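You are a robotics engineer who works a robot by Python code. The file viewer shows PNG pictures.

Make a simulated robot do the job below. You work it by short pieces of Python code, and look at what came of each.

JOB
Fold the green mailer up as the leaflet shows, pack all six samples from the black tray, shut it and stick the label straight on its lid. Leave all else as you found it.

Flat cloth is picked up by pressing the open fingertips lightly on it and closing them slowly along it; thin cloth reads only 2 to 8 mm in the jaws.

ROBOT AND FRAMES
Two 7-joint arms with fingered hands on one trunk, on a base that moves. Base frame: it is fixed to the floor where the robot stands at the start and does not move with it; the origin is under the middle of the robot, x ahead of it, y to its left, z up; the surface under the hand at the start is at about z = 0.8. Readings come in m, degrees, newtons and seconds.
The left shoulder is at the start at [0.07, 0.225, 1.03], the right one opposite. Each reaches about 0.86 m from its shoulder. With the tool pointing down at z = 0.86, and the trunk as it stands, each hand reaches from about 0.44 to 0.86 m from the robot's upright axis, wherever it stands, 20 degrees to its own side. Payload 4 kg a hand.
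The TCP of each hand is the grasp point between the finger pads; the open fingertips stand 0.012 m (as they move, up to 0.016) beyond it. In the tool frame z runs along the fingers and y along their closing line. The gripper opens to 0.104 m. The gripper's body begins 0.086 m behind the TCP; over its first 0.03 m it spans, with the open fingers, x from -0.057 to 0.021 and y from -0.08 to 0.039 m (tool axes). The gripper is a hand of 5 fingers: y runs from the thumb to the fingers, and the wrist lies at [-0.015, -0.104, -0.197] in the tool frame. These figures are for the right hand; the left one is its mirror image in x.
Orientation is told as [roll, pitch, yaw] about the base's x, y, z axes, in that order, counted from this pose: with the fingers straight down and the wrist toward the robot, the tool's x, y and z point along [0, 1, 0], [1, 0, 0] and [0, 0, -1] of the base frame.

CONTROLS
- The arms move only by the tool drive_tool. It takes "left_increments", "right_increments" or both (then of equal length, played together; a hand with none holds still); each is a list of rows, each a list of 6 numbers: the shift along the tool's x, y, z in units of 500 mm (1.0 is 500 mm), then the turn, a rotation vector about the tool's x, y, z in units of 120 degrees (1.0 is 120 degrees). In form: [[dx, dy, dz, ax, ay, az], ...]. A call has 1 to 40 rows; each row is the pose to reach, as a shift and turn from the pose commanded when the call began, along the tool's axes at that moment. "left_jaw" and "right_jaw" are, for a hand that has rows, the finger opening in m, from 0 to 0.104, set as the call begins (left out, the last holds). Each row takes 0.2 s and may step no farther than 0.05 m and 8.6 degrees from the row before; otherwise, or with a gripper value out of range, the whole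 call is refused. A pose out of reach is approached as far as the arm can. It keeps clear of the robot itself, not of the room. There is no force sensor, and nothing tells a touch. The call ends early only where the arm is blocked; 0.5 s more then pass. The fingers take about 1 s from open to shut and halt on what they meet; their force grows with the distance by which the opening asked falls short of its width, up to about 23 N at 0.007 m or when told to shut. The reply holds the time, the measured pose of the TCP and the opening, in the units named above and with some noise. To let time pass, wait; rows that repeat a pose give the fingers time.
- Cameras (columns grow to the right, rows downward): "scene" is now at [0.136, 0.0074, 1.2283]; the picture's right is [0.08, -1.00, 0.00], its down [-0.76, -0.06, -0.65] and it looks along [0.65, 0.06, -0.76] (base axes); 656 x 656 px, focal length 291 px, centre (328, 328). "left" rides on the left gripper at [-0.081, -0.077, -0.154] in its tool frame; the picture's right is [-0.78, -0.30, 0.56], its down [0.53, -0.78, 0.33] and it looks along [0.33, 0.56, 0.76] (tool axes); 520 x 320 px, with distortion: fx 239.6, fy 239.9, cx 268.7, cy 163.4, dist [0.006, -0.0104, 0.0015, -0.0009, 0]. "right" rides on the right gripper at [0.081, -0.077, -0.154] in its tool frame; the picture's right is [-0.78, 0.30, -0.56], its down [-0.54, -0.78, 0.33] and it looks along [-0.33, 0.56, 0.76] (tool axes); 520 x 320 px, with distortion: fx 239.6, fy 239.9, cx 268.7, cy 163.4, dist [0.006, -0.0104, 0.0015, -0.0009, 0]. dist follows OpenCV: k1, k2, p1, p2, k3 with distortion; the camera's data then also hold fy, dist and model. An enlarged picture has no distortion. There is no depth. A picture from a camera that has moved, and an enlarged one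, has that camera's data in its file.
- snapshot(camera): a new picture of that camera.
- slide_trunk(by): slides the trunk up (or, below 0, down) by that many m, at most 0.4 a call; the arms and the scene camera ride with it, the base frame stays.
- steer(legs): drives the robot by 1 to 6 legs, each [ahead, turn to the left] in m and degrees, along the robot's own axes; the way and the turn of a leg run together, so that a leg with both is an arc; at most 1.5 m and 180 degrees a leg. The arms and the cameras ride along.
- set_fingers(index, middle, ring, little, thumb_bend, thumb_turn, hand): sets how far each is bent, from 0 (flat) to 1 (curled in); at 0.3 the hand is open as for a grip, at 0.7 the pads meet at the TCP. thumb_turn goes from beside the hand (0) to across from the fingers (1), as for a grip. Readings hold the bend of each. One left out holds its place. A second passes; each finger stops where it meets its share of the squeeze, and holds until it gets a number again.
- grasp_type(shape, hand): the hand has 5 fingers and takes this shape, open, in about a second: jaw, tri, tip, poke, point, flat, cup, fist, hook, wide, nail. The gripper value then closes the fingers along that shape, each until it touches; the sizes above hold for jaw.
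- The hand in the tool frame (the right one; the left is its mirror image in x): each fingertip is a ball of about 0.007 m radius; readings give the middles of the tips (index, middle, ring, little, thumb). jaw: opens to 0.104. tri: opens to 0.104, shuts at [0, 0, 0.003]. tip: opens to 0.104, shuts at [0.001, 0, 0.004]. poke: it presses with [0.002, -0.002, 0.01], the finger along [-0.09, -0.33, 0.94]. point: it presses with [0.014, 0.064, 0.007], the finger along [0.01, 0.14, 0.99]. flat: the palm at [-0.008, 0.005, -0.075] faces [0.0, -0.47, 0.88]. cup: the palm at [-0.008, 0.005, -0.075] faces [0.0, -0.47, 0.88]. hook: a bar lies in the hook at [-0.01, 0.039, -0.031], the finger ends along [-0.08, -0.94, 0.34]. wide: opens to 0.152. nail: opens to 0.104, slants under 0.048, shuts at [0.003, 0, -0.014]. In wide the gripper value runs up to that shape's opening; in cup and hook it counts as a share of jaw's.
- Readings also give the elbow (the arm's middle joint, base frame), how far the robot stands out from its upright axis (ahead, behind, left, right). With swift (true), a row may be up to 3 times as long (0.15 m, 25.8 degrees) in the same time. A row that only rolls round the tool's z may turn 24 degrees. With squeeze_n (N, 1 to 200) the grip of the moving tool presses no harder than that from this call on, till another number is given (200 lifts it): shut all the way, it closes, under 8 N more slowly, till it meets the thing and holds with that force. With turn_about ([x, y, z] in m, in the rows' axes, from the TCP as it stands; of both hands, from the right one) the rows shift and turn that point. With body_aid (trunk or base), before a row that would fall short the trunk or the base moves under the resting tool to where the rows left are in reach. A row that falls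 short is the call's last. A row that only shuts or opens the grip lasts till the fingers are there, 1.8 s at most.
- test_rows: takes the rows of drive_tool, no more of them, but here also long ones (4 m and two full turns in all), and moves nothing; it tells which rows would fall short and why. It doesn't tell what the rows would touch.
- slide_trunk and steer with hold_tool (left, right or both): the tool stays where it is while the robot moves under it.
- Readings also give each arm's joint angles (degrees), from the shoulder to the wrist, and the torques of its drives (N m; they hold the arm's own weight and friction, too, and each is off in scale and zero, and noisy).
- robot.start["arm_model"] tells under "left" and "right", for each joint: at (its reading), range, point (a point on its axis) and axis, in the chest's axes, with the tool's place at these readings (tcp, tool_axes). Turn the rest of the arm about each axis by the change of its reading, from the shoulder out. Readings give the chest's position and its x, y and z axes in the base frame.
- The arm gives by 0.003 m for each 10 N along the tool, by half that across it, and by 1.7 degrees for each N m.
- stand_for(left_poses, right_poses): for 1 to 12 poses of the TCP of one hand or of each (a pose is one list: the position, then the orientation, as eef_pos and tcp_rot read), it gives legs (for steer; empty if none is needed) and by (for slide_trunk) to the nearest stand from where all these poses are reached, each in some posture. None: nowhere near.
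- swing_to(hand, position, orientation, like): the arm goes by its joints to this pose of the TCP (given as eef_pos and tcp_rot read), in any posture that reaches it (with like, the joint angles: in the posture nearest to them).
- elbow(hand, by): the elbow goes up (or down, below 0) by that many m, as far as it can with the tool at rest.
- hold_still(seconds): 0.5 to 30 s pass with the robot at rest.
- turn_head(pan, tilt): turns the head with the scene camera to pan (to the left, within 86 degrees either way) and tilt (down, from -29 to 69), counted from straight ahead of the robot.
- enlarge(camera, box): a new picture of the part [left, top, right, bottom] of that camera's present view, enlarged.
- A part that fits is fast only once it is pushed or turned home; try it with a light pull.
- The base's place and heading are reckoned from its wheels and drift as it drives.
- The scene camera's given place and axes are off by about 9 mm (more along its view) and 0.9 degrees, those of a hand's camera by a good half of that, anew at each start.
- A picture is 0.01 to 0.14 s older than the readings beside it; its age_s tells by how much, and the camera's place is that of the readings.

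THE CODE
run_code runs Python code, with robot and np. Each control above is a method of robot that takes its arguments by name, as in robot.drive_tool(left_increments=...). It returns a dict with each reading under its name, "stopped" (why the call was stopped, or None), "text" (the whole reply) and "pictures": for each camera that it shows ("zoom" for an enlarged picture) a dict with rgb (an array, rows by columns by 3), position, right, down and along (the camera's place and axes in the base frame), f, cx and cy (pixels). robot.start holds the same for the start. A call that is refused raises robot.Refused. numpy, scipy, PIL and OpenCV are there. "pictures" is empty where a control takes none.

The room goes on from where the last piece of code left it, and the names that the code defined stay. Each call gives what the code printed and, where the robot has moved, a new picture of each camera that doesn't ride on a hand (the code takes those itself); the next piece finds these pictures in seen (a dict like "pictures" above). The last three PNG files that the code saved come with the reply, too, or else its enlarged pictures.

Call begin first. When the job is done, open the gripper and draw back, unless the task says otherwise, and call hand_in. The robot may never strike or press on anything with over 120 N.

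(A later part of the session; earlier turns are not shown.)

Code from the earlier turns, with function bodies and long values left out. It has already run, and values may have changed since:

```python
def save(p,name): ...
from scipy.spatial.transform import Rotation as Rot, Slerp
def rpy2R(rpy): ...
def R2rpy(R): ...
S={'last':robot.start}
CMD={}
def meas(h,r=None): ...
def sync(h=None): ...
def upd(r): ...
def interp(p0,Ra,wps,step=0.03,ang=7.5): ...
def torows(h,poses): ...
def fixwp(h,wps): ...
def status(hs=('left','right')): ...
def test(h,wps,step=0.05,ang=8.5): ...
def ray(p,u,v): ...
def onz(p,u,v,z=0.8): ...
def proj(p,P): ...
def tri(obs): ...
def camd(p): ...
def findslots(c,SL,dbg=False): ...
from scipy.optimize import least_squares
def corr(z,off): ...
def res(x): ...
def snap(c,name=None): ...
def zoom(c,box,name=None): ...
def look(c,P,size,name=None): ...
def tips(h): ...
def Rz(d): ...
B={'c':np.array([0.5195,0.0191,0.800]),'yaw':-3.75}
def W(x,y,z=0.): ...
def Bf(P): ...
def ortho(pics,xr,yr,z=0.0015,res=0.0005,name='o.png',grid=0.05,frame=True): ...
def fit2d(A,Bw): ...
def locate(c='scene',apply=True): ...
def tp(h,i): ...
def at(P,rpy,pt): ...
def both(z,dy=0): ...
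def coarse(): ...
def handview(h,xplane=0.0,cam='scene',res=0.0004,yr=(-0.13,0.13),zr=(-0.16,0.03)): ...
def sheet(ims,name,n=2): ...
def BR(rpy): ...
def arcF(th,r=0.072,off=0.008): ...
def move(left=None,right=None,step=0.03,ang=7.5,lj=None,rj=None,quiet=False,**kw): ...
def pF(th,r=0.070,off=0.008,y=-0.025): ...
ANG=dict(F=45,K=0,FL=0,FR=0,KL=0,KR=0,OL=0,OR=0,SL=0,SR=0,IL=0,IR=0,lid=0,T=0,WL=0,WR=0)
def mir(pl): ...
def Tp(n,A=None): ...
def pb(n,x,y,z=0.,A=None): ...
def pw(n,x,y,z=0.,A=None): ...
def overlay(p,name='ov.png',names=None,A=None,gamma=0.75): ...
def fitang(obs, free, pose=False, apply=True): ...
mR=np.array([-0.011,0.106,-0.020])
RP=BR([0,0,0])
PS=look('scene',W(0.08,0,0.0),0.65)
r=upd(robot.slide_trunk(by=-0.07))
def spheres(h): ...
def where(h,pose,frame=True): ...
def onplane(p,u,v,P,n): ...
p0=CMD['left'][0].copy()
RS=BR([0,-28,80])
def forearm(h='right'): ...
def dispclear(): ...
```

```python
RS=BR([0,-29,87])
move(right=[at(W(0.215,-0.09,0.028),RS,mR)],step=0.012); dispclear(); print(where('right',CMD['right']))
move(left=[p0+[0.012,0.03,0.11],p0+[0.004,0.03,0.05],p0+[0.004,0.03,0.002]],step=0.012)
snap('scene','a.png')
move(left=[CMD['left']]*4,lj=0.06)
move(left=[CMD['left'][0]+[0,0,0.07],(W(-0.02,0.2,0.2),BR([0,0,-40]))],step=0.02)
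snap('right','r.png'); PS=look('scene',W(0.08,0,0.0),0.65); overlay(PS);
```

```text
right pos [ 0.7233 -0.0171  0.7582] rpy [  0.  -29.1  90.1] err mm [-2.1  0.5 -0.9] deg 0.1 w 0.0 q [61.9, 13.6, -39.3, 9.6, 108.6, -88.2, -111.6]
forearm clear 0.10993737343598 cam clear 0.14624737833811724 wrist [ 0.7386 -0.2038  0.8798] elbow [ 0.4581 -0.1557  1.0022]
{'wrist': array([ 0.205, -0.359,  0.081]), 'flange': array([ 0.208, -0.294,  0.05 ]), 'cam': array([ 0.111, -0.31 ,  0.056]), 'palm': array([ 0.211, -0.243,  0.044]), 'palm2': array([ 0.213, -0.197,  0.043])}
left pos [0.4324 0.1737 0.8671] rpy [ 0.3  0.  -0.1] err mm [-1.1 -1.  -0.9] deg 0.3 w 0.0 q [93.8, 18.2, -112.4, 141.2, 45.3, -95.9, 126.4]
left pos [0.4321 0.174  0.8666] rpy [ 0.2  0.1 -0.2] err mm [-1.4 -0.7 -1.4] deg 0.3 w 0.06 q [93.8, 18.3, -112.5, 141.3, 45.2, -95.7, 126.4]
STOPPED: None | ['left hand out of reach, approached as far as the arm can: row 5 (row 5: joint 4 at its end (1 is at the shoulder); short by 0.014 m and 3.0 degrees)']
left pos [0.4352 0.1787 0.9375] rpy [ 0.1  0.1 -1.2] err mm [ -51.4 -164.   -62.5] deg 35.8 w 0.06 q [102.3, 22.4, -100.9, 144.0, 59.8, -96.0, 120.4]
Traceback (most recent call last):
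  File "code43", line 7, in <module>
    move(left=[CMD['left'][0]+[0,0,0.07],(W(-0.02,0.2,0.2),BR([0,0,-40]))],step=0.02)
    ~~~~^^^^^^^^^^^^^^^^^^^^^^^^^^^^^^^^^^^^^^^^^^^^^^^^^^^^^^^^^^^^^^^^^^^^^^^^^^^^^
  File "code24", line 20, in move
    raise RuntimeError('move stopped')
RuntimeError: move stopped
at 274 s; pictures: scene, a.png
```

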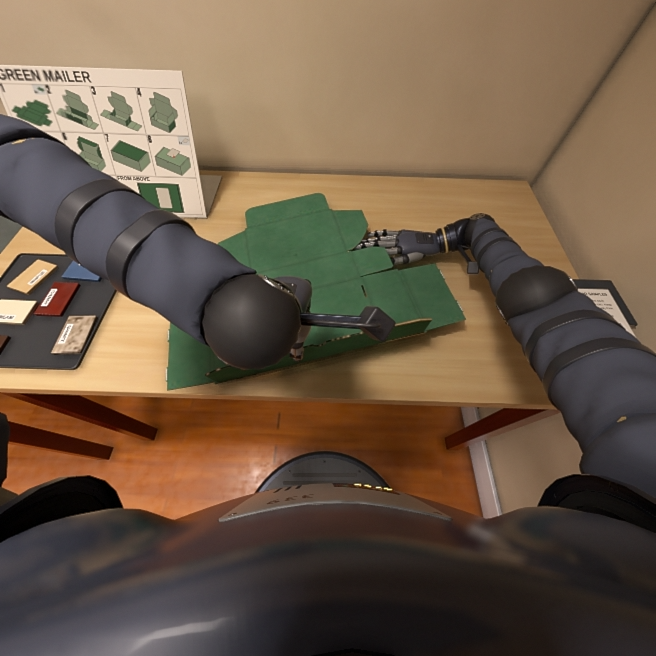

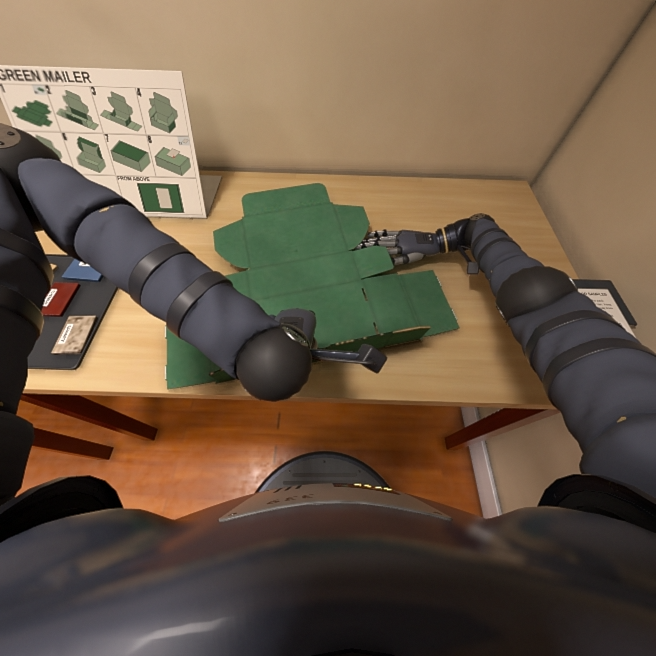

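```python
move(left=[([0.50,0.2,0.97],[0,0,-20]),([0.52,0.36,0.99],[0,0,-55])])
Pr=snap('right','r.png'); Pl=snap('left','l.png'); PS=look('scene',W(0.08,0,0.0),0.65,'a.png')
```

```text
left pos [0.5199 0.3607 0.9908] rpy [ -0.2  -0.1 -55.1] err mm [-0.1  0.7  0.8] deg 0.2 w 0.06 q [105.1, 75.6, -97.1, 124.8, 102.1, -57.2, -7.6]
at 277 s; pictures: scene, r.png, l.png, a.png
```

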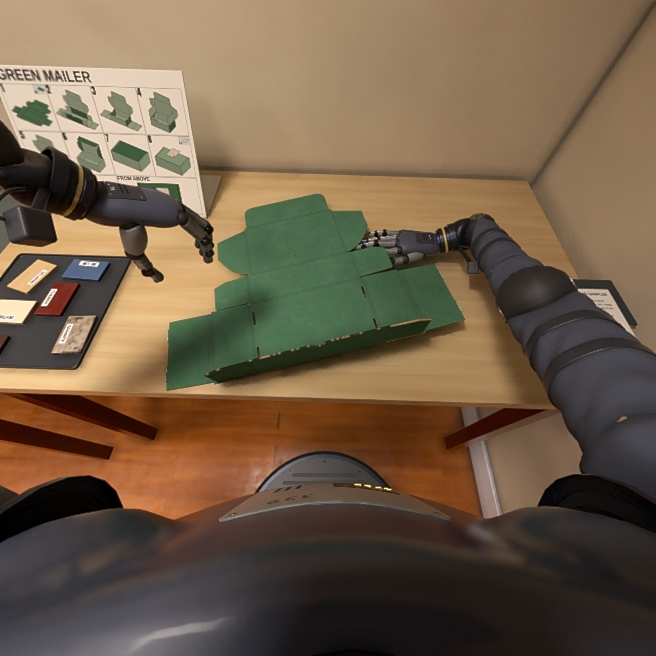

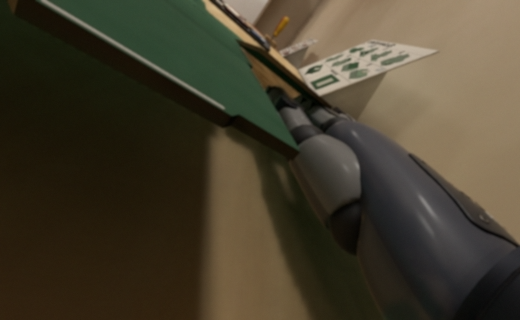

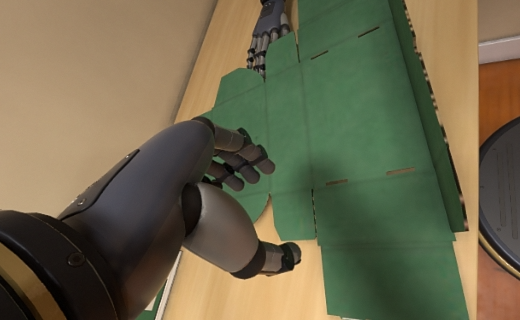

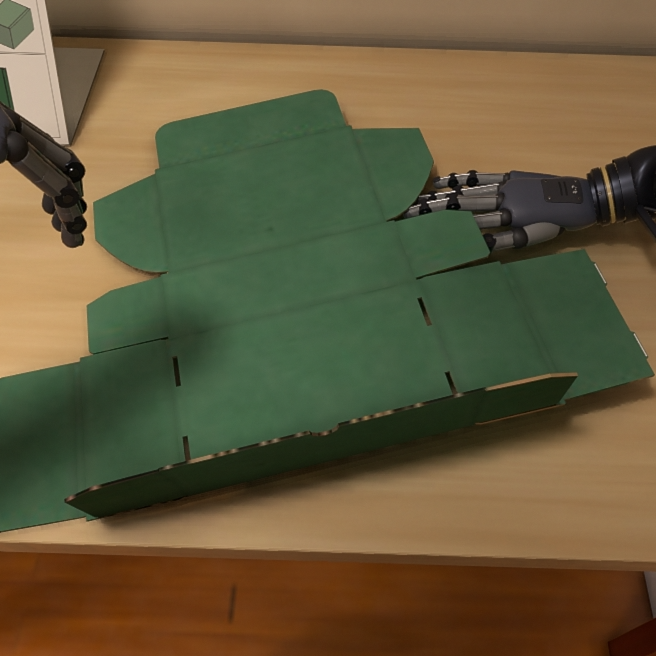

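```python
def fit6(obs,free=()):
    def f(x):
        A=dict(ANG); A.update(zip(free,x[6:])); R=Rot.from_euler('xyz',x[3:6],degrees=True).as_matrix(); out=[]
        for p,n,xy,uv in obs:
            P=x[:3]/1000+R@pb(n,*xy,0,A); out+=list((proj(p,P)[0]-uv)/p['f']*np.dot(P-p['position'],p['along'])*1000)
        return np.array(out)
    s=least_squares(f,np.r_[B['c']*1000,0,0,B['yaw'],[ANG[k] for k in free]]); print(np.round(s.x,1),'res',np.round(f(s.x),1))
    return s.x[:3]/1000,Rot.from_euler('xyz',s.x[3:6],degrees=True).as_matrix(),s.x
c6,R6,x6=fit6([(PS,'OR',(0.0828,-0.209),(500,262)),(PS,'IR',(0.076,-0.295),(583,250)),(PS,'IR',(-0.076,-0.295),(653,375)),(PS,'OL',(0.0828,0.209),(80,358)),(PS,'floor',(0.0432,0.12),(177,371)),(PS,'floor',(0.0432,-0.12),(424,311)),(PS,'F',(-0.146,0.2),(65,500)),(PS,'F',(-0.146,-0.2),(576,375)),(PS,'K',(0.146,0.2),(88,305)),(PS,'K',(0.163,0.1155),(164,273)),(PS,'K',(0.163,-0.1155),(390,221)),(PS,'lid',(0.3225,-0.1155),(349,125)),(PS,'WR',(0.289,-0.188),(419,128)),(PS,'WL',(0.289,0.188),(94,202)),(Pl,'floor',(0.0432,0.12),(337,182)),(Pl,'floor',(-0.0432,0.12),(401,171)),(Pl,'floor',(0.0432,-0.12),(320,55)),(Pl,'floor',(-0.0432,-0.12),(368,32))],['F','K'])
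print([np.round(R6.T@(t-c6),3) for t in tips('right')]); p,R=meas('right'); print({n:np.round(R6.T@(p+R@c-c6),3) for n,c,r in spheres('right')})
```

```text
[527.1 163.1 816.5  -5.   -0.4  13.7  82.2   0.2] res [-0.9 -0.8  1.4 -3.   1.4 -0.7  0.2  0.3 -0.6  0.1  0.   1.8 -0.2 -0.2 -0.   0.2 -1.3 -0.4  4.1 -0.1 -3.5  2.5  1.8 -1.2  0.2  1.9 -2.3 -0.7 -0.4 -0.6 -0.8
 -0.5 -0.1  0.6  1.6  1.1]
[array([ 0.152, -0.148, -0.004]), array([ 0.177, -0.144, -0.004]), array([ 0.196, -0.159, -0.009]), array([ 0.212, -0.187, -0.006]), array([ 0.114, -0.186, -0.005])]
{'wrist': array([ 0.118, -0.411,  0.028]), 'flange': array([ 0.134, -0.345,  0.003]), 'cam': array([ 0.035, -0.343,  0.01 ]), 'palm': array([ 0.146, -0.294,  0.001]), 'palm2': array([ 0.157, -0.25 ,  0.004])}
at 277 s; pictures: none, as the robot has not moved
```

```python
upd(robot.grasp_type(shape='tri',hand='left'))
ANG['F']=82.2
G=c6+R6@pb('F',-0.144,0.028); print(G)
Rg=rpy2R([0,0,13.7])
print(test('left',[([0.50,0.2,0.97],[0,0,-20]),(G+[0,0,0.065],Rg),G+[0,0,0.004],(G+[0,-0.01,0.004],rpy2R([0,0,-2]))]))
move(left=[([0.50,0.2,0.97],[0,0,-20]),(G+[0,0,0.065],Rg)],lj=0.05)
move(left=[G+[0,0,0.004]],step=0.015)
move(left=[CMD['left']]*3,lj=0.0,squeeze_n=20)
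print(S['last']['left_fingertips'])
snap('scene','a.png')
move(left=[(G+[0,-0.005,0.004],rpy2R([0,0,-2]))],ang=1.5)
snap('right','r.png'); snap('left','l.png');
```

```text
[0.4317 0.1744 0.8766]
every row is in reach
left fingertips at the last pose, as now bent (base frame): [[0.489, 0.155, 0.879], [0.49, 0.172, 0.878], [0.425, 0.191, 0.934], [0.424, 0.201, 0.94], [0.372, 0.167, 0.88]]
left pos [0.4301 0.1737 0.9418] rpy [ 0.1 -0.1 13.8] err mm [-1.6 -0.7  0.2] deg 0.2 w 0.0499 q [107.0, 14.3, -102.0, 140.2, 70.0, -100.3, 138.1]
left pos [0.4298 0.1732 0.8827] rpy [ 0.1  0.  13.7] err mm [-1.9 -1.2  2.1] deg 0.1 w 0.0499 q [100.3, 11.4, -111.9, 138.9, 58.7, -98.7, 142.6]
left pos [0.4297 0.1734 0.8827] rpy [ 0.1 -0.1 13.8] err mm [-2.  -1.   2.1] deg 0.2 w 0.0 q [100.3, 11.3, -112.0, 139.0, 58.6, -98.9, 142.7]
[[-0.0106, 0.0046, 0.0037], [0.0085, 0.0047, 0.0033], [0.0236, -0.0071, -0.0629], [0.0359, -0.0071, -0.068], [-0.0013, -0.0075, 0.0031]]
left pos [0.4318 0.1693 0.8824] rpy [ 0.3  0.2 -1.5] err mm [ 0.1 -0.1  1.8] deg 0.6 w 0.0 q [103.0, 15.2, -115.3, 141.8, 50.7, -89.6, 130.0]
at 287 s; pictures: scene, a.png, r.png, l.png
```

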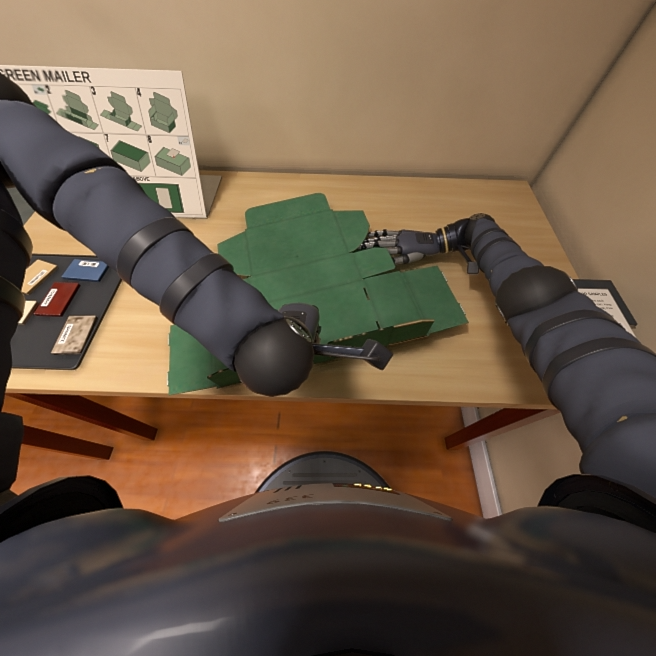

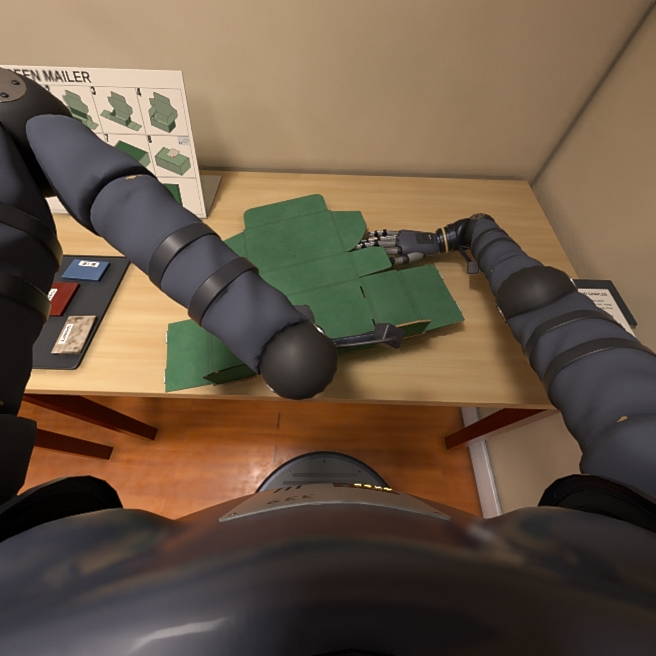

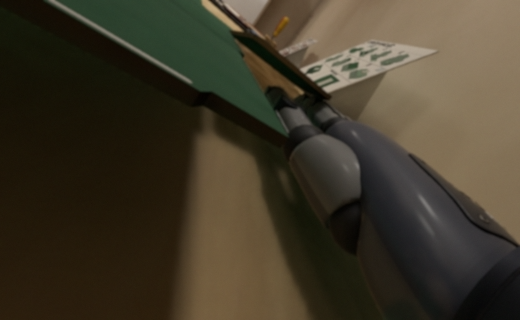

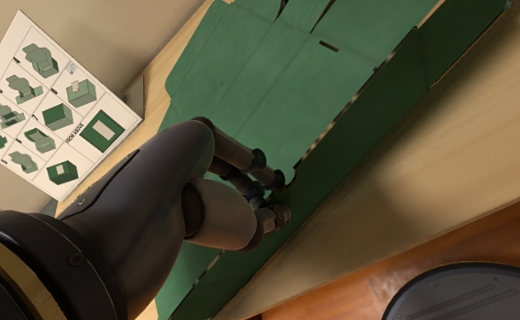

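```python
move(right=[CMD['right'][0]+[-0.004,0.018,-0.002]],step=0.005)
move(left=[(CMD['left'][0],rpy2R([0,0,8]))],ang=3,quiet=True)
move(left=[CMD['left']]*4,lj=0.05,quiet=True)
move(left=[CMD['left'][0]+[0.005,0,0.055],([0.50,0.2,0.97],[0,0,-20]),([0.52,0.3,0.97],[0,0,-55])],quiet=True)
upd(robot.grasp_type(shape='jaw',hand='left')); move(left=[CMD['left']]*4,lj=0.08,squeeze_n=200,quiet=True)
Pl=snap('left','l.png'); PS=look('scene',W(0.08,0,0.0),0.65,'a.png')
```

```text
right pos [0.7201 0.0001 0.7568] rpy [  0.1 -28.8  90. ] err mm [-1.3 -0.3 -0.3] deg 0.2 w 0.0 q [57.3, 16.2, -41.5, 22.0, 111.0, -84.0, -105.2]
at 298 s; pictures: scene, l.png, a.png
```

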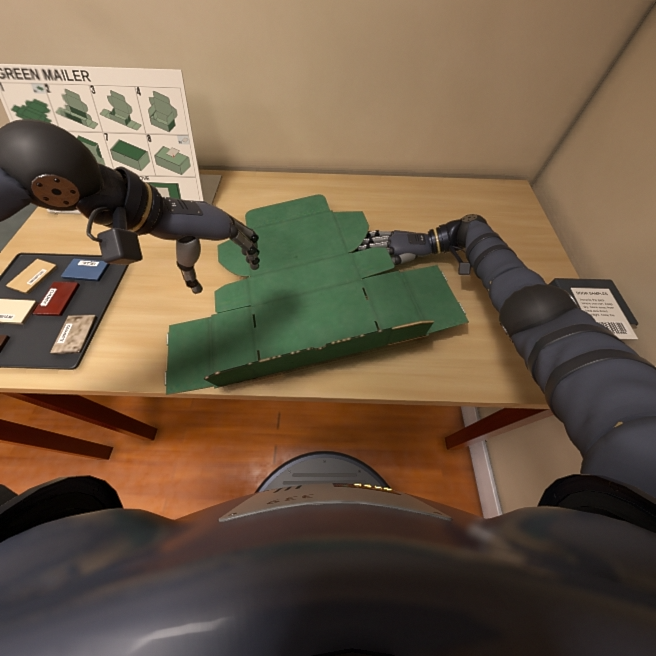

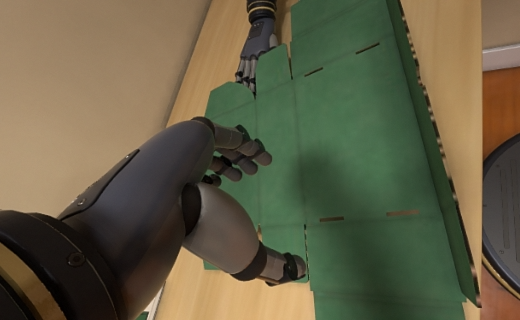

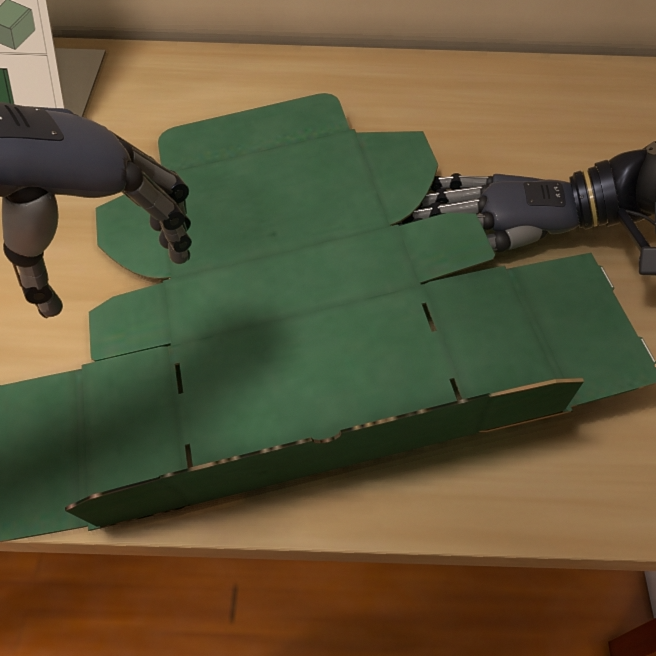

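```python
B['c']=np.array([0.522,0.158,0.8]); B['yaw']=13.5
move(left=[(W(-0.01,0.035,0.11),BR([0,0,-65])),W(-0.01,0.035,0.045)],step=0.02,quiet=True)
move(left=[W(-0.01,0.035,0.006)],step=0.005)
locate()
Pr=snap('right','r.png');Pl=snap('left','l.png'); PS=look('scene',W(0.08,0,0.0),0.65,'a.png')
```

```text
left pos [0.5069 0.1887 0.8147] rpy [  0.2  -0.6 -51.3] err mm [ 2.8 -1.   8.7] deg 0.7 w 0.0781 q [87.3, 42.6, -114.0, 125.7, 41.6, -42.5, 52.4]
slots seen 1
at 303 s; pictures: scene, r.png, l.png, a.png
```

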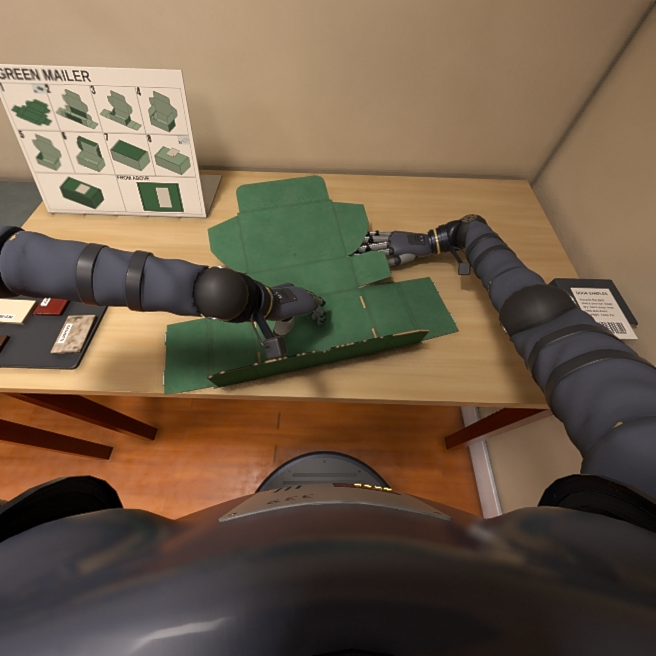

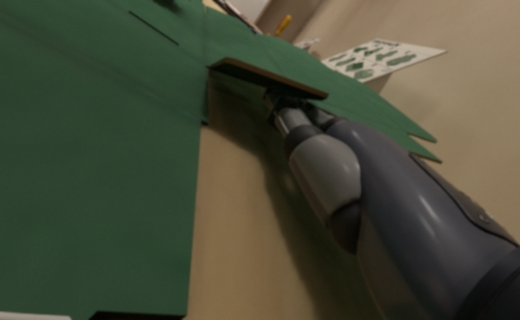

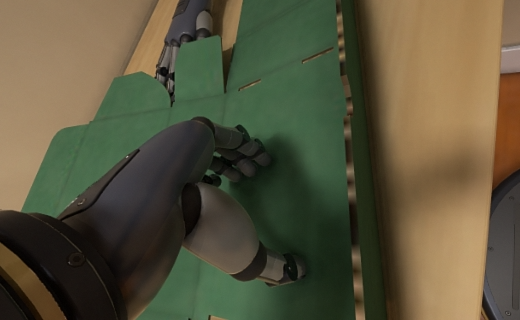

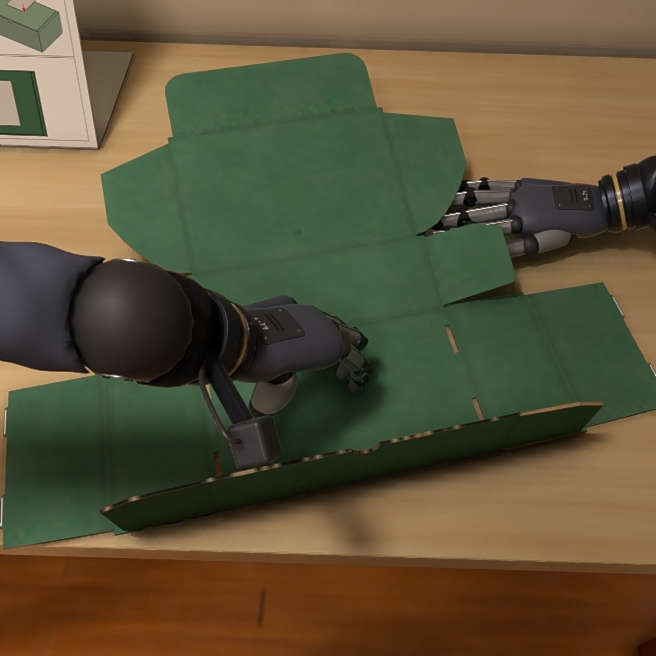

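```python
ANG['K']=15
fitang([(PS,'OR',(0.0828,-0.209),(521,295)),(PS,'IR',(0.076,-0.295),(604,283)),(PS,'IL',(0.076,0.295),(8,391)),(PS,'IL',(-0.076,0.295),(3,547)),(PS,'floor',(0.0432,-0.12),(451,338)),(PS,'F',(-0.146,0.2),(100,511)),(PS,'F',(-0.146,-0.2),(602,404)),(PS,'K',(0.163,-0.1155),(418,235)),(PS,'lid',(0.3225,-0.1155),(381,108)),(PS,'lid',(0.3225,0.1155),(168,137))],['F','K','lid'],pose=True)
print([np.round(Bf(t),3) for t in tips('right')])
mR=tp('right',1)
RS=BR([0,-29,77])
def tipB(h,i): return Bf(tips(h)[i])
t0=tipB('right',1)
move(right=[at(W(t0[0]+0.003,t0[1]+0.005,0.024),RS,mR),at(W(t0[0]+0.012,-0.085,0.026),RS,mR),at(W(t0[0]+0.015,-0.05,0.03),RS,mR)],step=0.006)
print([np.round(Bf(t),3) for t in tips('right')])
Pr=snap('right','r.png'); PS=look('scene',W(0.08,0,0.0),0.65); overlay(PS)
def Ry(d): return Rot.from_euler('y',d,degrees=True).as_matrix()
def pK(th,r,y,roll,yaw,off=0.012,pitch=-29,pt=None):
    t=np.radians(th); P=W(0.081+r*np.cos(t)+off*np.sin(t),y,r*np.sin(t)-off*np.cos(t))
    return at(P,Rz(B['yaw'])@Ry(-roll)@rpy2R([0,pitch,yaw]),mR if pt is None else pt)
print(test('right',[pK(30,0.125,-0.05,15,80),pK(50,0.13,-0.05,30,85),pK(70,0.13,-0.05,45,88),pK(90,0.13,-0.05,55,90)]))
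```

```text
{'F': np.float64(82.0), 'K': np.float64(20.2), 'lid': np.float64(-6.1)} res mm [ 1.1 -2.5 -2.1  0.4  2.3  0.7  0.5  1.1 -0.4  0.7 -2.  -0.3 -0.6  0.7 -0.8 -0.2  1.4 -0.3  0.5  0.3] (array([0.5197, 0.1632, 0.8   ]), np.float64(13.85))
[array([ 0.162, -0.132,  0.019]), array([ 0.187, -0.126,  0.017]), array([ 0.204, -0.141,  0.021]), array([ 0.22 , -0.17 ,  0.023]), array([ 0.122, -0.17 ,  0.023])]
right pos [0.7177 0.079  0.7687] rpy [  0.1 -29.   90.5] err mm [ 0.3 -0.3  1.3] deg 0.3 w 0.0001 q [54.2, 13.0, -41.6, 33.7, 107.9, -76.5, -95.8]
[array([ 0.176, -0.056,  0.035]), array([ 0.202, -0.051,  0.031]), array([ 0.221, -0.065,  0.037]), array([ 0.237, -0.094,  0.037]), array([ 0.14 , -0.094,  0.037])]
every row is in reach
right fingertips at the last pose, as now bent (base frame): [[0.607, 0.122, 0.912], [0.621, 0.136, 0.93], [0.631, 0.129, 0.951], [0.649, 0.108, 0.969], [0.6, 0.074, 0.89]]
at 307 s; pictures: scene, r.png, ov.png
```

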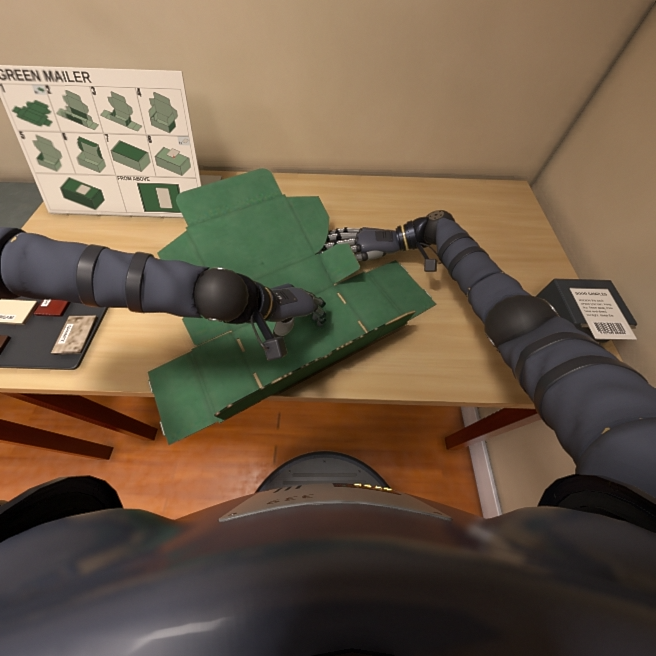

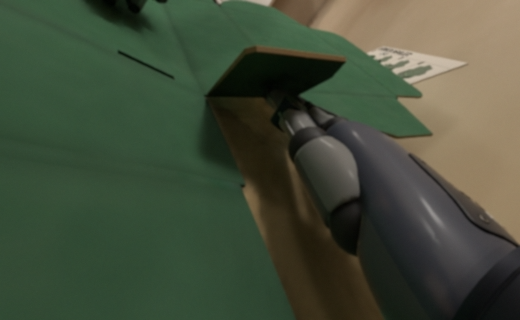

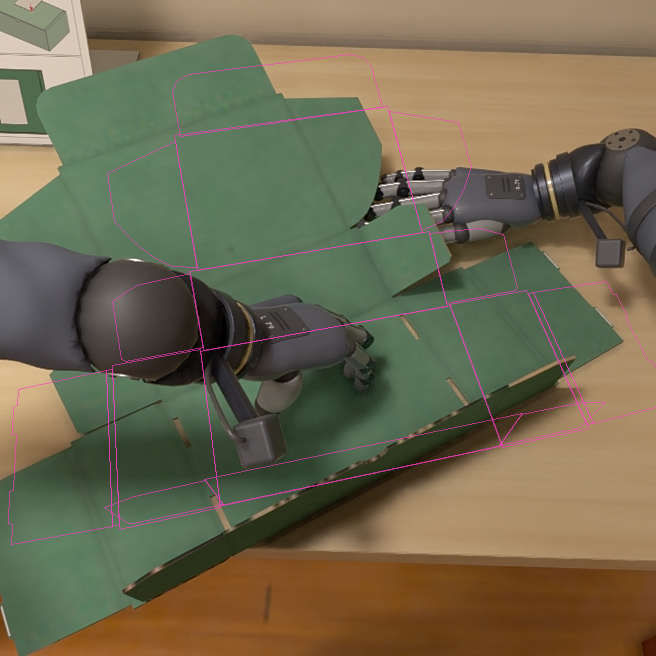

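```python
B['yaw']=32
fitang([(PS,'IR',(0.076,-0.295),(532,244)),(PS,'IR',(-0.076,-0.295),(623,341)),(PS,'floor',(0.0432,-0.12),(410,327)),(PS,'floor',(-0.0432,-0.12),(457,390)),(PS,'floor',(0.0432,0.12),(182,432)),(PS,'F',(-0.146,0.2),(123,592)),(PS,'F',(-0.146,-0.2),(577,357)),(PS,'K',(0.163,-0.1155),(352,228)),(PS,'lid',(0.3225,-0.1155),(279,94)),(PS,'lid',(0.3225,0.1155),(59,165))],['F','K','lid'],pose=True)
print([np.round(Bf(t),3) for t in tips('right')])
def turnboth(d):
    c=CMD['left'][0].copy(); R=Rz(d)
    tipw=CMD['right'][0]+CMD['right'][1]@mR
    L=[(c,Rz(d*k/8)@CMD['left'][1]) for k in range(1,9)]
    Rr=[at(c+Rz(d*k/8)@(tipw-c),CMD['right'][1],mR) for k in range(1,9)]
    move(left=L,right=Rr,quiet=True)
    B['c']=np.r_[(c+R@(B['c']-c))[:2],0.8]; B['yaw']+=d
turnboth(-10)
PS=look('scene',W(0.08,0,0.0),0.65); overlay(PS);
```

```text
{'F': np.float64(79.4), 'K': np.float64(29.0), 'lid': np.float64(-5.9)} res mm [-1.1 -2.7  0.1  0.5 -0.5 -0.7  0.2  1.2 -0.3 -0.2 -0.2  0.4 -0.6  0.1 -0.2  0.5  3.2 -1.1 -0.5  2. ] (array([0.5039, 0.1842, 0.8   ]), np.float64(30.32))
[array([ 0.156, -0.13 ,  0.035]), array([ 0.183, -0.132,  0.031]), array([ 0.197, -0.152,  0.037]), array([ 0.203, -0.184,  0.037]), array([ 0.111, -0.156,  0.037])]
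at 309 s; pictures: scene, ov.png
```

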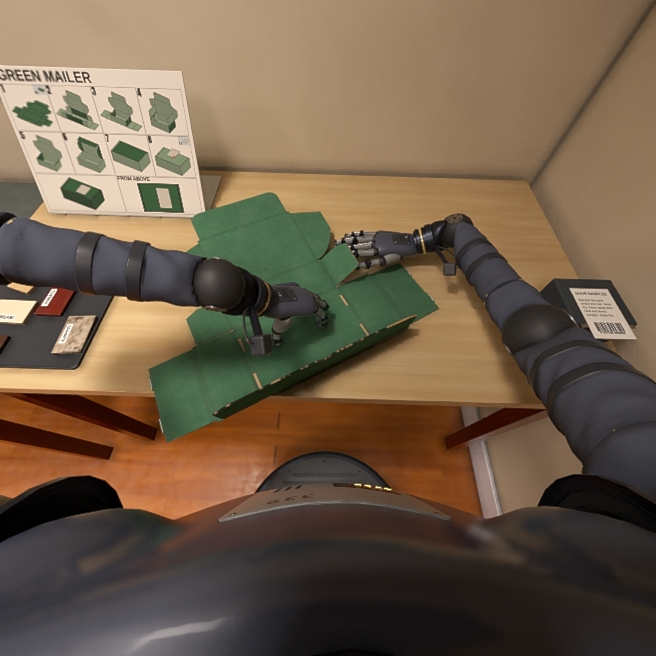

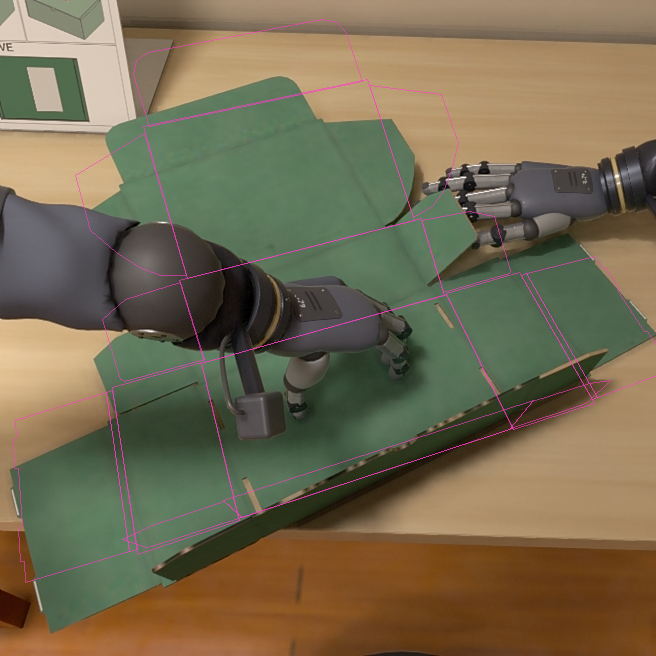

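```python
move(right=[CMD['right'][0]+[0.02,-0.06,0.0],CMD['right'][0]+[0.0,-0.08,0.10]],step=0.012); dispclear()
move(right=[([0.55,-0.12,1.0],[0,0,40])],quiet=True)
move(left=[CMD['left'][0]+[0,0,0.03],CMD['left'][0]+[0.01,0.0,0.13],([0.54,0.34,0.98],[0,0,-45])],quiet=True)
upd(robot.grasp_type(shape='tri',hand='left'));upd(robot.grasp_type(shape='tri',hand='right'))
r=upd(robot.steer(legs=[[-0.13,0]])); r=upd(robot.slide_trunk(by=0.05)); sync(); print(r['robot x, y, heading'],r['chest position'])
upd(robot.turn_head(pan=0,tilt=55)); robot.hold_still(seconds=0.5)
B['c']=np.array([0.504,0.183,0.8]); B['yaw']=29; ANG.update(K=0,lid=0)
locate()
PS=look('scene',W(0.05,0,0.0),0.65); overlay(PS);
```

```text
STOPPED: None | ['right hand out of reach, approached as far as the arm can: row 6 (row 6: the arm is stretched; short by 0.006 m and 0.0 degrees)']
right pos [ 0.7242 -0.0123  0.7689] rpy [ -0.2 -29.1  91. ] err mm [ 14.9  26.7 -98.5] deg 0.2 w 0.0001 q [64.8, 11.7, -40.5, 4.9, 108.8, -89.6, -113.2]
Traceback (most recent call last):
  File "code51", line 2, in <module>
    move(right=[CMD['right'][0]+[0.02,-0.06,0.0],CMD['right'][0]+[0.0,-0.08,0.10]],step=0.012); dispclear()
    ~~~~^^^^^^^^^^^^^^^^^^^^^^^^^^^^^^^^^^^^^^^^^^^^^^^^^^^^^^^^^^^^^^^^^^^^^^^^^^^^^^^^^^^^^^
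  File "code24", line 20, in move
    raise RuntimeError('move stopped')
RuntimeError: move stopped
at 312 s; pictures: scene
```

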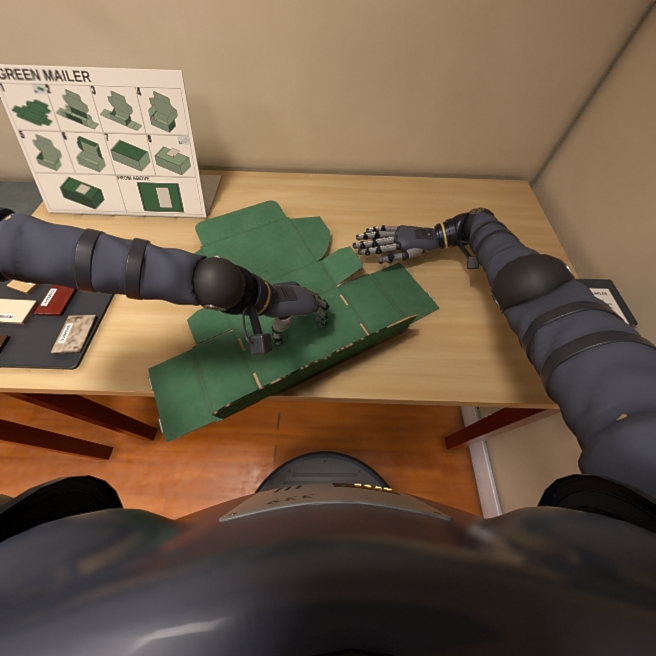

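```python
move(right=[CMD['right'][0]+[-0.02,-0.02,0.03],CMD['right'][0]+[-0.04,-0.03,0.12]],step=0.015); dispclear()
move(right=[([0.55,-0.12,1.0],[0,0,40])],quiet=True)
move(left=[CMD['left'][0]+[0,0,0.03],CMD['left'][0]+[0.01,0.0,0.13],([0.54,0.34,0.98],[0,0,-45])],quiet=True)
upd(robot.grasp_type(shape='tri',hand='left'));upd(robot.grasp_type(shape='tri',hand='right'))
r=upd(robot.steer(legs=[[-0.13,0]])); r=upd(robot.slide_trunk(by=0.05)); sync(); print(r['robot x, y, heading'],r['chest position'])
upd(robot.turn_head(pan=0,tilt=55)); robot.hold_still(seconds=0.5)
B['c']=np.array([0.504,0.183,0.8]); B['yaw']=29; ANG.update(K=0,lid=0)
locate()
PS=look('scene',W(0.05,0,0.0),0.65); overlay(PS);
```

```text
right pos [ 0.6848 -0.0437  0.8871] rpy [ -0.3 -29.   91.1] err mm [ 0.6 -1.4 -1.8] deg 0.1 w 0.0001 q [52.5, 34.4, -37.0, 60.7, 114.3, -85.0, -79.9]
forearm clear 0.08970188183318319 cam clear 0.15365952813988168 wrist [ 0.7023 -0.2299  1.009 ] elbow [ 0.3944 -0.2667  0.982 ]
[-0.0357, 0.1299, 0.6] [-0.0371, 0.1313, 1.1924]
slots [0, 2] centre [0.5043 0.1829] yaw 28.80 err 0.8 mm
at 327 s; pictures: scene, ov.png
```

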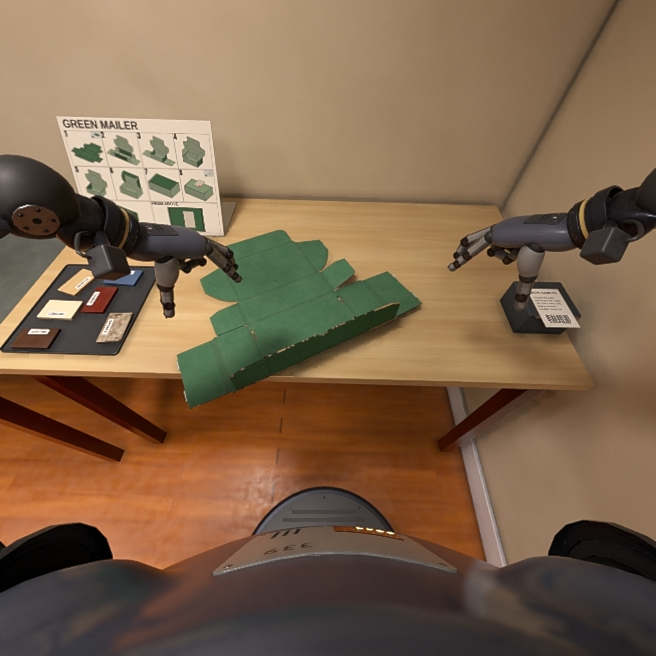

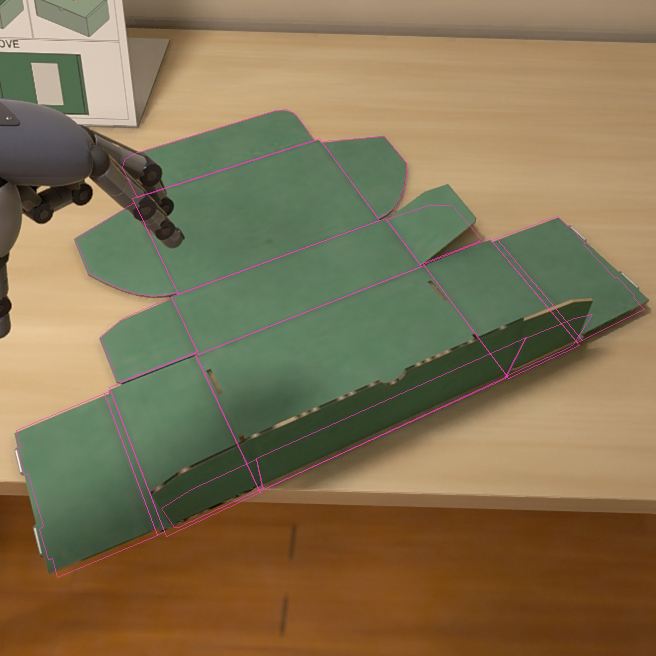

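```python
Pl=snap('left','l.png');Pr=snap('right','r.png')
ANG['KR']=20
c6,R6,x6=fit6([(PS,'IR',(0.076,-0.295),(558,218)),(PS,'IR',(-0.076,-0.295),(649,300)),(PS,'IL',(0.076,0.295),(14,431)),(PS,'IL',(-0.076,0.295),(50,572)),(PS,'OL',(0.0828,0.209),(116,386)),(PS,'F',(-0.146,0.2),(149,492)),(PS,'F',(-0.146,-0.2),(593,299)),(PS,'F',(-0.1635,-0.123),(523,319)),(PS,'K',(0.146,0.2),(99,340)),(PS,'K',(0.163,0.1155),(177,294)),(PS,'K',(0.163,-0.1155),(380,219)),(PS,'lid',(0.3225,-0.1155),(319,140)),(PS,'WR',(0.289,-0.188),(385,137)),(PS,'WL',(0.289,0.188),(75,240)),(PS,'KR',(0.146,-0.2),(448,184))],['F','K','KR'])
```

```text
[503.2 183.1 808.   -0.1   5.6  28.7  79.7   5.5  27.7] res [ 0.3 -1.2 -0.5  0.1  1.3  0.4 -0.3 -0.5 -6.3  2.4  1.9  0.2 -0.7 -0.6  0.4 -0.3  1.3 -2.7  1.4  0.9 -0.3  2.3  0.5 -1.   0.2  0.4  0.4 -0.1  0.4 -0.3]
at 329 s; pictures: l.png, r.png
```

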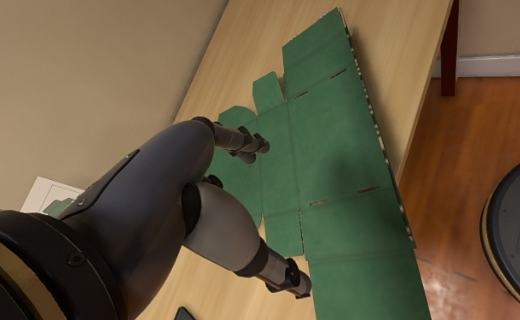

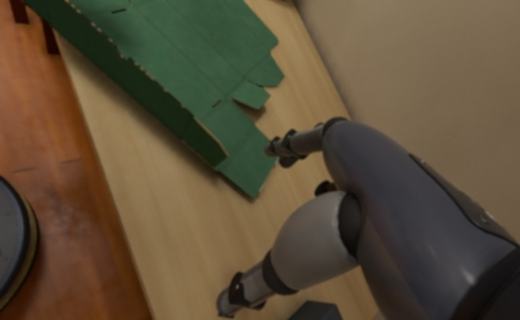

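```python
ANG.update(F=79.7,K=5.5,KR=27.7)
GL=c6+R6@pb('F',-0.143,0.10); GR=c6+R6@pb('F',-0.143,-0.10); print(GL,GR)
RL=rpy2R([0,0,28.7-14]); RR=rpy2R([0,0,28.7+14])
def rigid(P,R,d,c0,c1): return (c1+Rz(d)@(P-c0),Rz(d)@R)
c0=np.r_[c6[:2],0]; c1=np.array([0.512,0.15,0])
dz=np.array([0,0,0.004])
pathL=[rigid(GL+dz,RL,-36.7*k/12,c0,c0+(c1-c0)*k/12) for k in range(1,13)]
pathR=[rigid(GR+dz,RR,-36.7*k/12,c0,c0+(c1-c0)*k/12) for k in range(1,13)]
print(test('left',[(GL+[0,0,0.07],RL),GL+dz]+pathL)); print(test('right',[(GR+[0,0,0.07],RR),GR+dz]+pathR))
```

```text
[0.38   0.2298 0.8786] [0.4761 0.0544 0.8788]
every row is in reach
left fingertips at the last pose, as now bent (base frame): [[0.491, 0.231, 0.88], [0.498, 0.247, 0.879], [0.443, 0.287, 0.938], [0.446, 0.297, 0.944], [0.384, 0.283, 0.881]]
every row is in reach
right fingertips at the last pose, as now bent (base frame): [[0.471, 0.078, 0.882], [0.473, 0.06, 0.881], [0.409, 0.038, 0.94], [0.409, 0.027, 0.947], [0.354, 0.057, 0.883]]
at 332 s; pictures: scene
```

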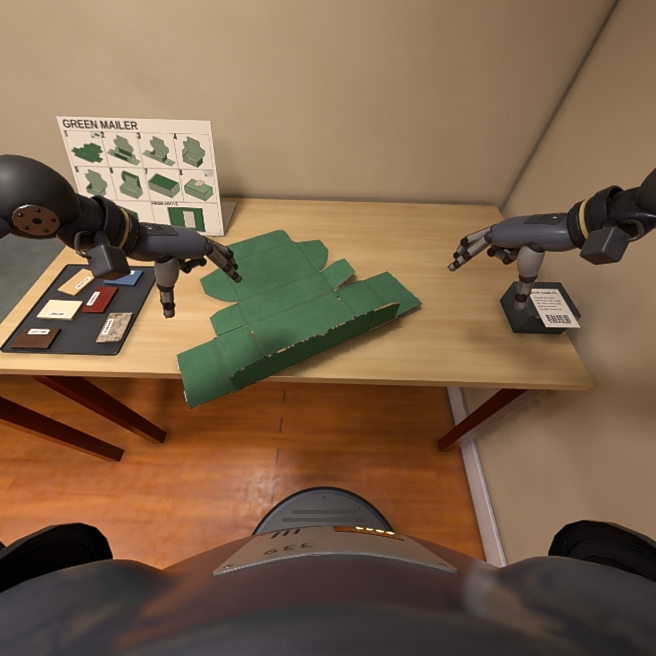

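```python
move(left=[(GL+[0,0,0.07],RL)],right=[(GR+[0,0,0.07],RR)],lj=0.05,rj=0.05)
move(left=[GL+dz],right=[GR+dz],step=0.015,quiet=True)
move(left=[CMD['left']]*3,right=[CMD['right']]*3,lj=0,rj=0,squeeze_n=12,quiet=True)
move(left=pathL,right=pathR,step=0.008,ang=2)
snap('scene','a.png')
move(left=[CMD['left']]*4,right=[CMD['right']]*4,lj=0.05,rj=0.05,quiet=True)
move(left=[CMD['left'][0]+[0,0,0.06],([0.5,0.4,0.98],[0,0,-40])],right=[CMD['right'][0]+[0,0,0.06],([0.5,-0.12,0.98],[0,0,30])],quiet=True)
PS=look('scene',W(0.05,0,0.0),0.7,'b.png');
```

```text
left pos [0.3781 0.2324 0.9491] rpy [-0.1  0.  14.6] err mm [-1.9  2.6  0.5] deg 0.1 w 0.0495 q [105.3, 29.6, -114.8, 135.2, 55.1, -88.0, 124.1]
right pos [0.4762 0.0521 0.9516] rpy [-0.2 -0.1 42.4] err mm [ 0.1 -2.3  2.8] deg 0.4 w 0.0488 q [54.3, 38.0, -53.6, 114.2, 55.4, -76.6, 20.2]
left pos [0.4387 0.2592 0.8839] rpy [  0.2   0.  -21.9] err mm [-2.4 -1.8  1.3] deg 0.2 w 0.0011 q [101.2, 44.0, -125.9, 123.5, 38.4, -48.6, 81.8]
right pos [0.4129 0.062  0.8868] rpy [ 0.1 -0.1  5.7] err mm [-0.4 -1.   4. ] deg 0.3 w 0.0001 q [40.2, 30.3, -59.7, 126.8, 19.4, -98.0, 62.5]
at 352 s; pictures: scene, a.png, b.png
```

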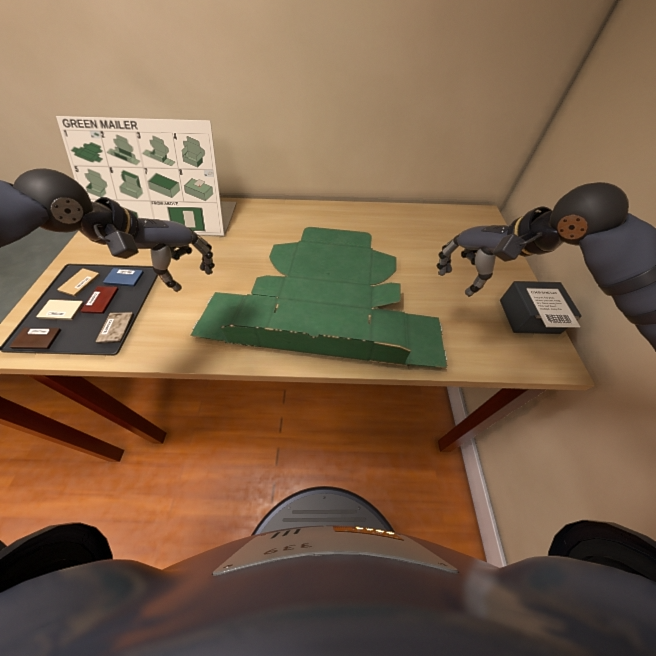

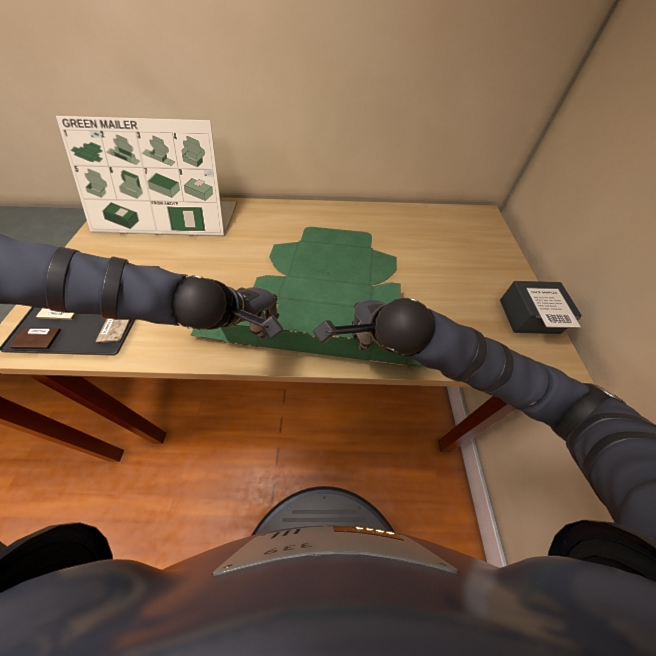

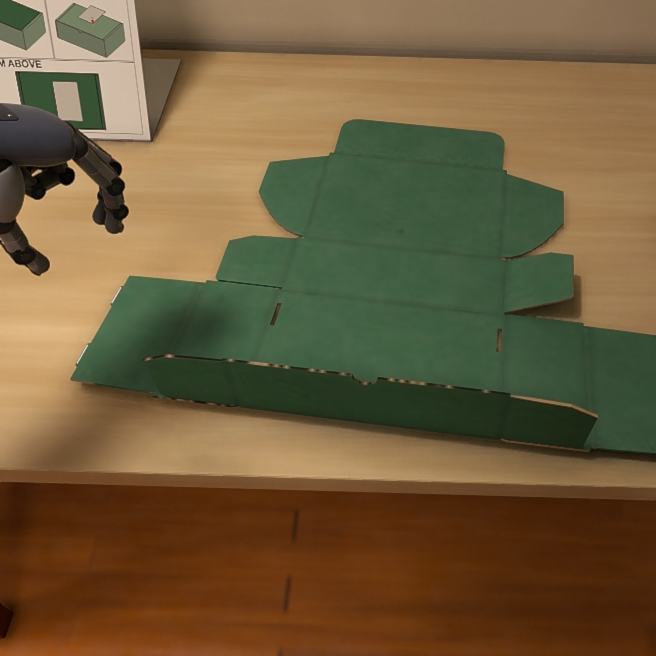

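```python
upd(robot.grasp_type(shape='flat',hand='right'))
r=upd(robot.steer(legs=[[0.115,0]])); r=upd(robot.slide_trunk(by=-0.04)); sync(); print(r['robot x, y, heading'],r['chest position'])
upd(robot.turn_head(pan=0,tilt=58)); robot.hold_still(seconds=0.5)
B['c']=np.array([0.512,0.15,0.8]); B['yaw']=-8
locate()
PS=look('scene',W(0.05,0,0.0),0.7); overlay(PS)
RS=BR([0,-29,95])
print(test('right',[at(W(0.2,-0.24,0.10),RS,mR),at(W(0.2,-0.22,0.04),RS,mR),at(W(0.2,-0.04,0.026),RS,mR)])); print(where('right',at(W(0.2,-0.22,0.04),RS,mR),False))
RP=BR([0,0,0]); G=W(-0.083,-0.03,0.077)
print(test('left',[(W(-0.02,0.05,0.17),BR([0,0,-15])),(G+[0,0,0.06],RP),G,(W(-0.0,-0.03,0.26),BR([0,8,0]))]))
```

```text
[0.0816, 0.1308, 0.3] [0.0768, 0.1323, 1.1511]
slots [0, 2] centre [0.5083 0.1509] yaw -7.82 err 0.8 mm
every row is in reach
right fingertips at the last pose, as now bent (base frame): [[0.677, 0.073, 0.83], [0.7, 0.083, 0.831], [0.722, 0.073, 0.831], [0.743, 0.047, 0.831], [0.646, 0.029, 0.831]]
{'wrist': array([ 0.667, -0.364,  0.899]), 'flange': array([ 0.67 , -0.299,  0.868]), 'cam': array([ 0.573, -0.315,  0.875]), 'palm': array([ 0.673, -0.248,  0.862]), 'palm2': array([ 0.675, -0.201,  0.861])}
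every row is in reach
left fingertips at the last pose, as now bent (base frame): [[0.534, 0.109, 1.05], [0.537, 0.126, 1.05], [0.509, 0.146, 1.115], [0.51, 0.157, 1.121], [0.472, 0.126, 1.06]]
at 357 s; pictures: scene, ov.png
```

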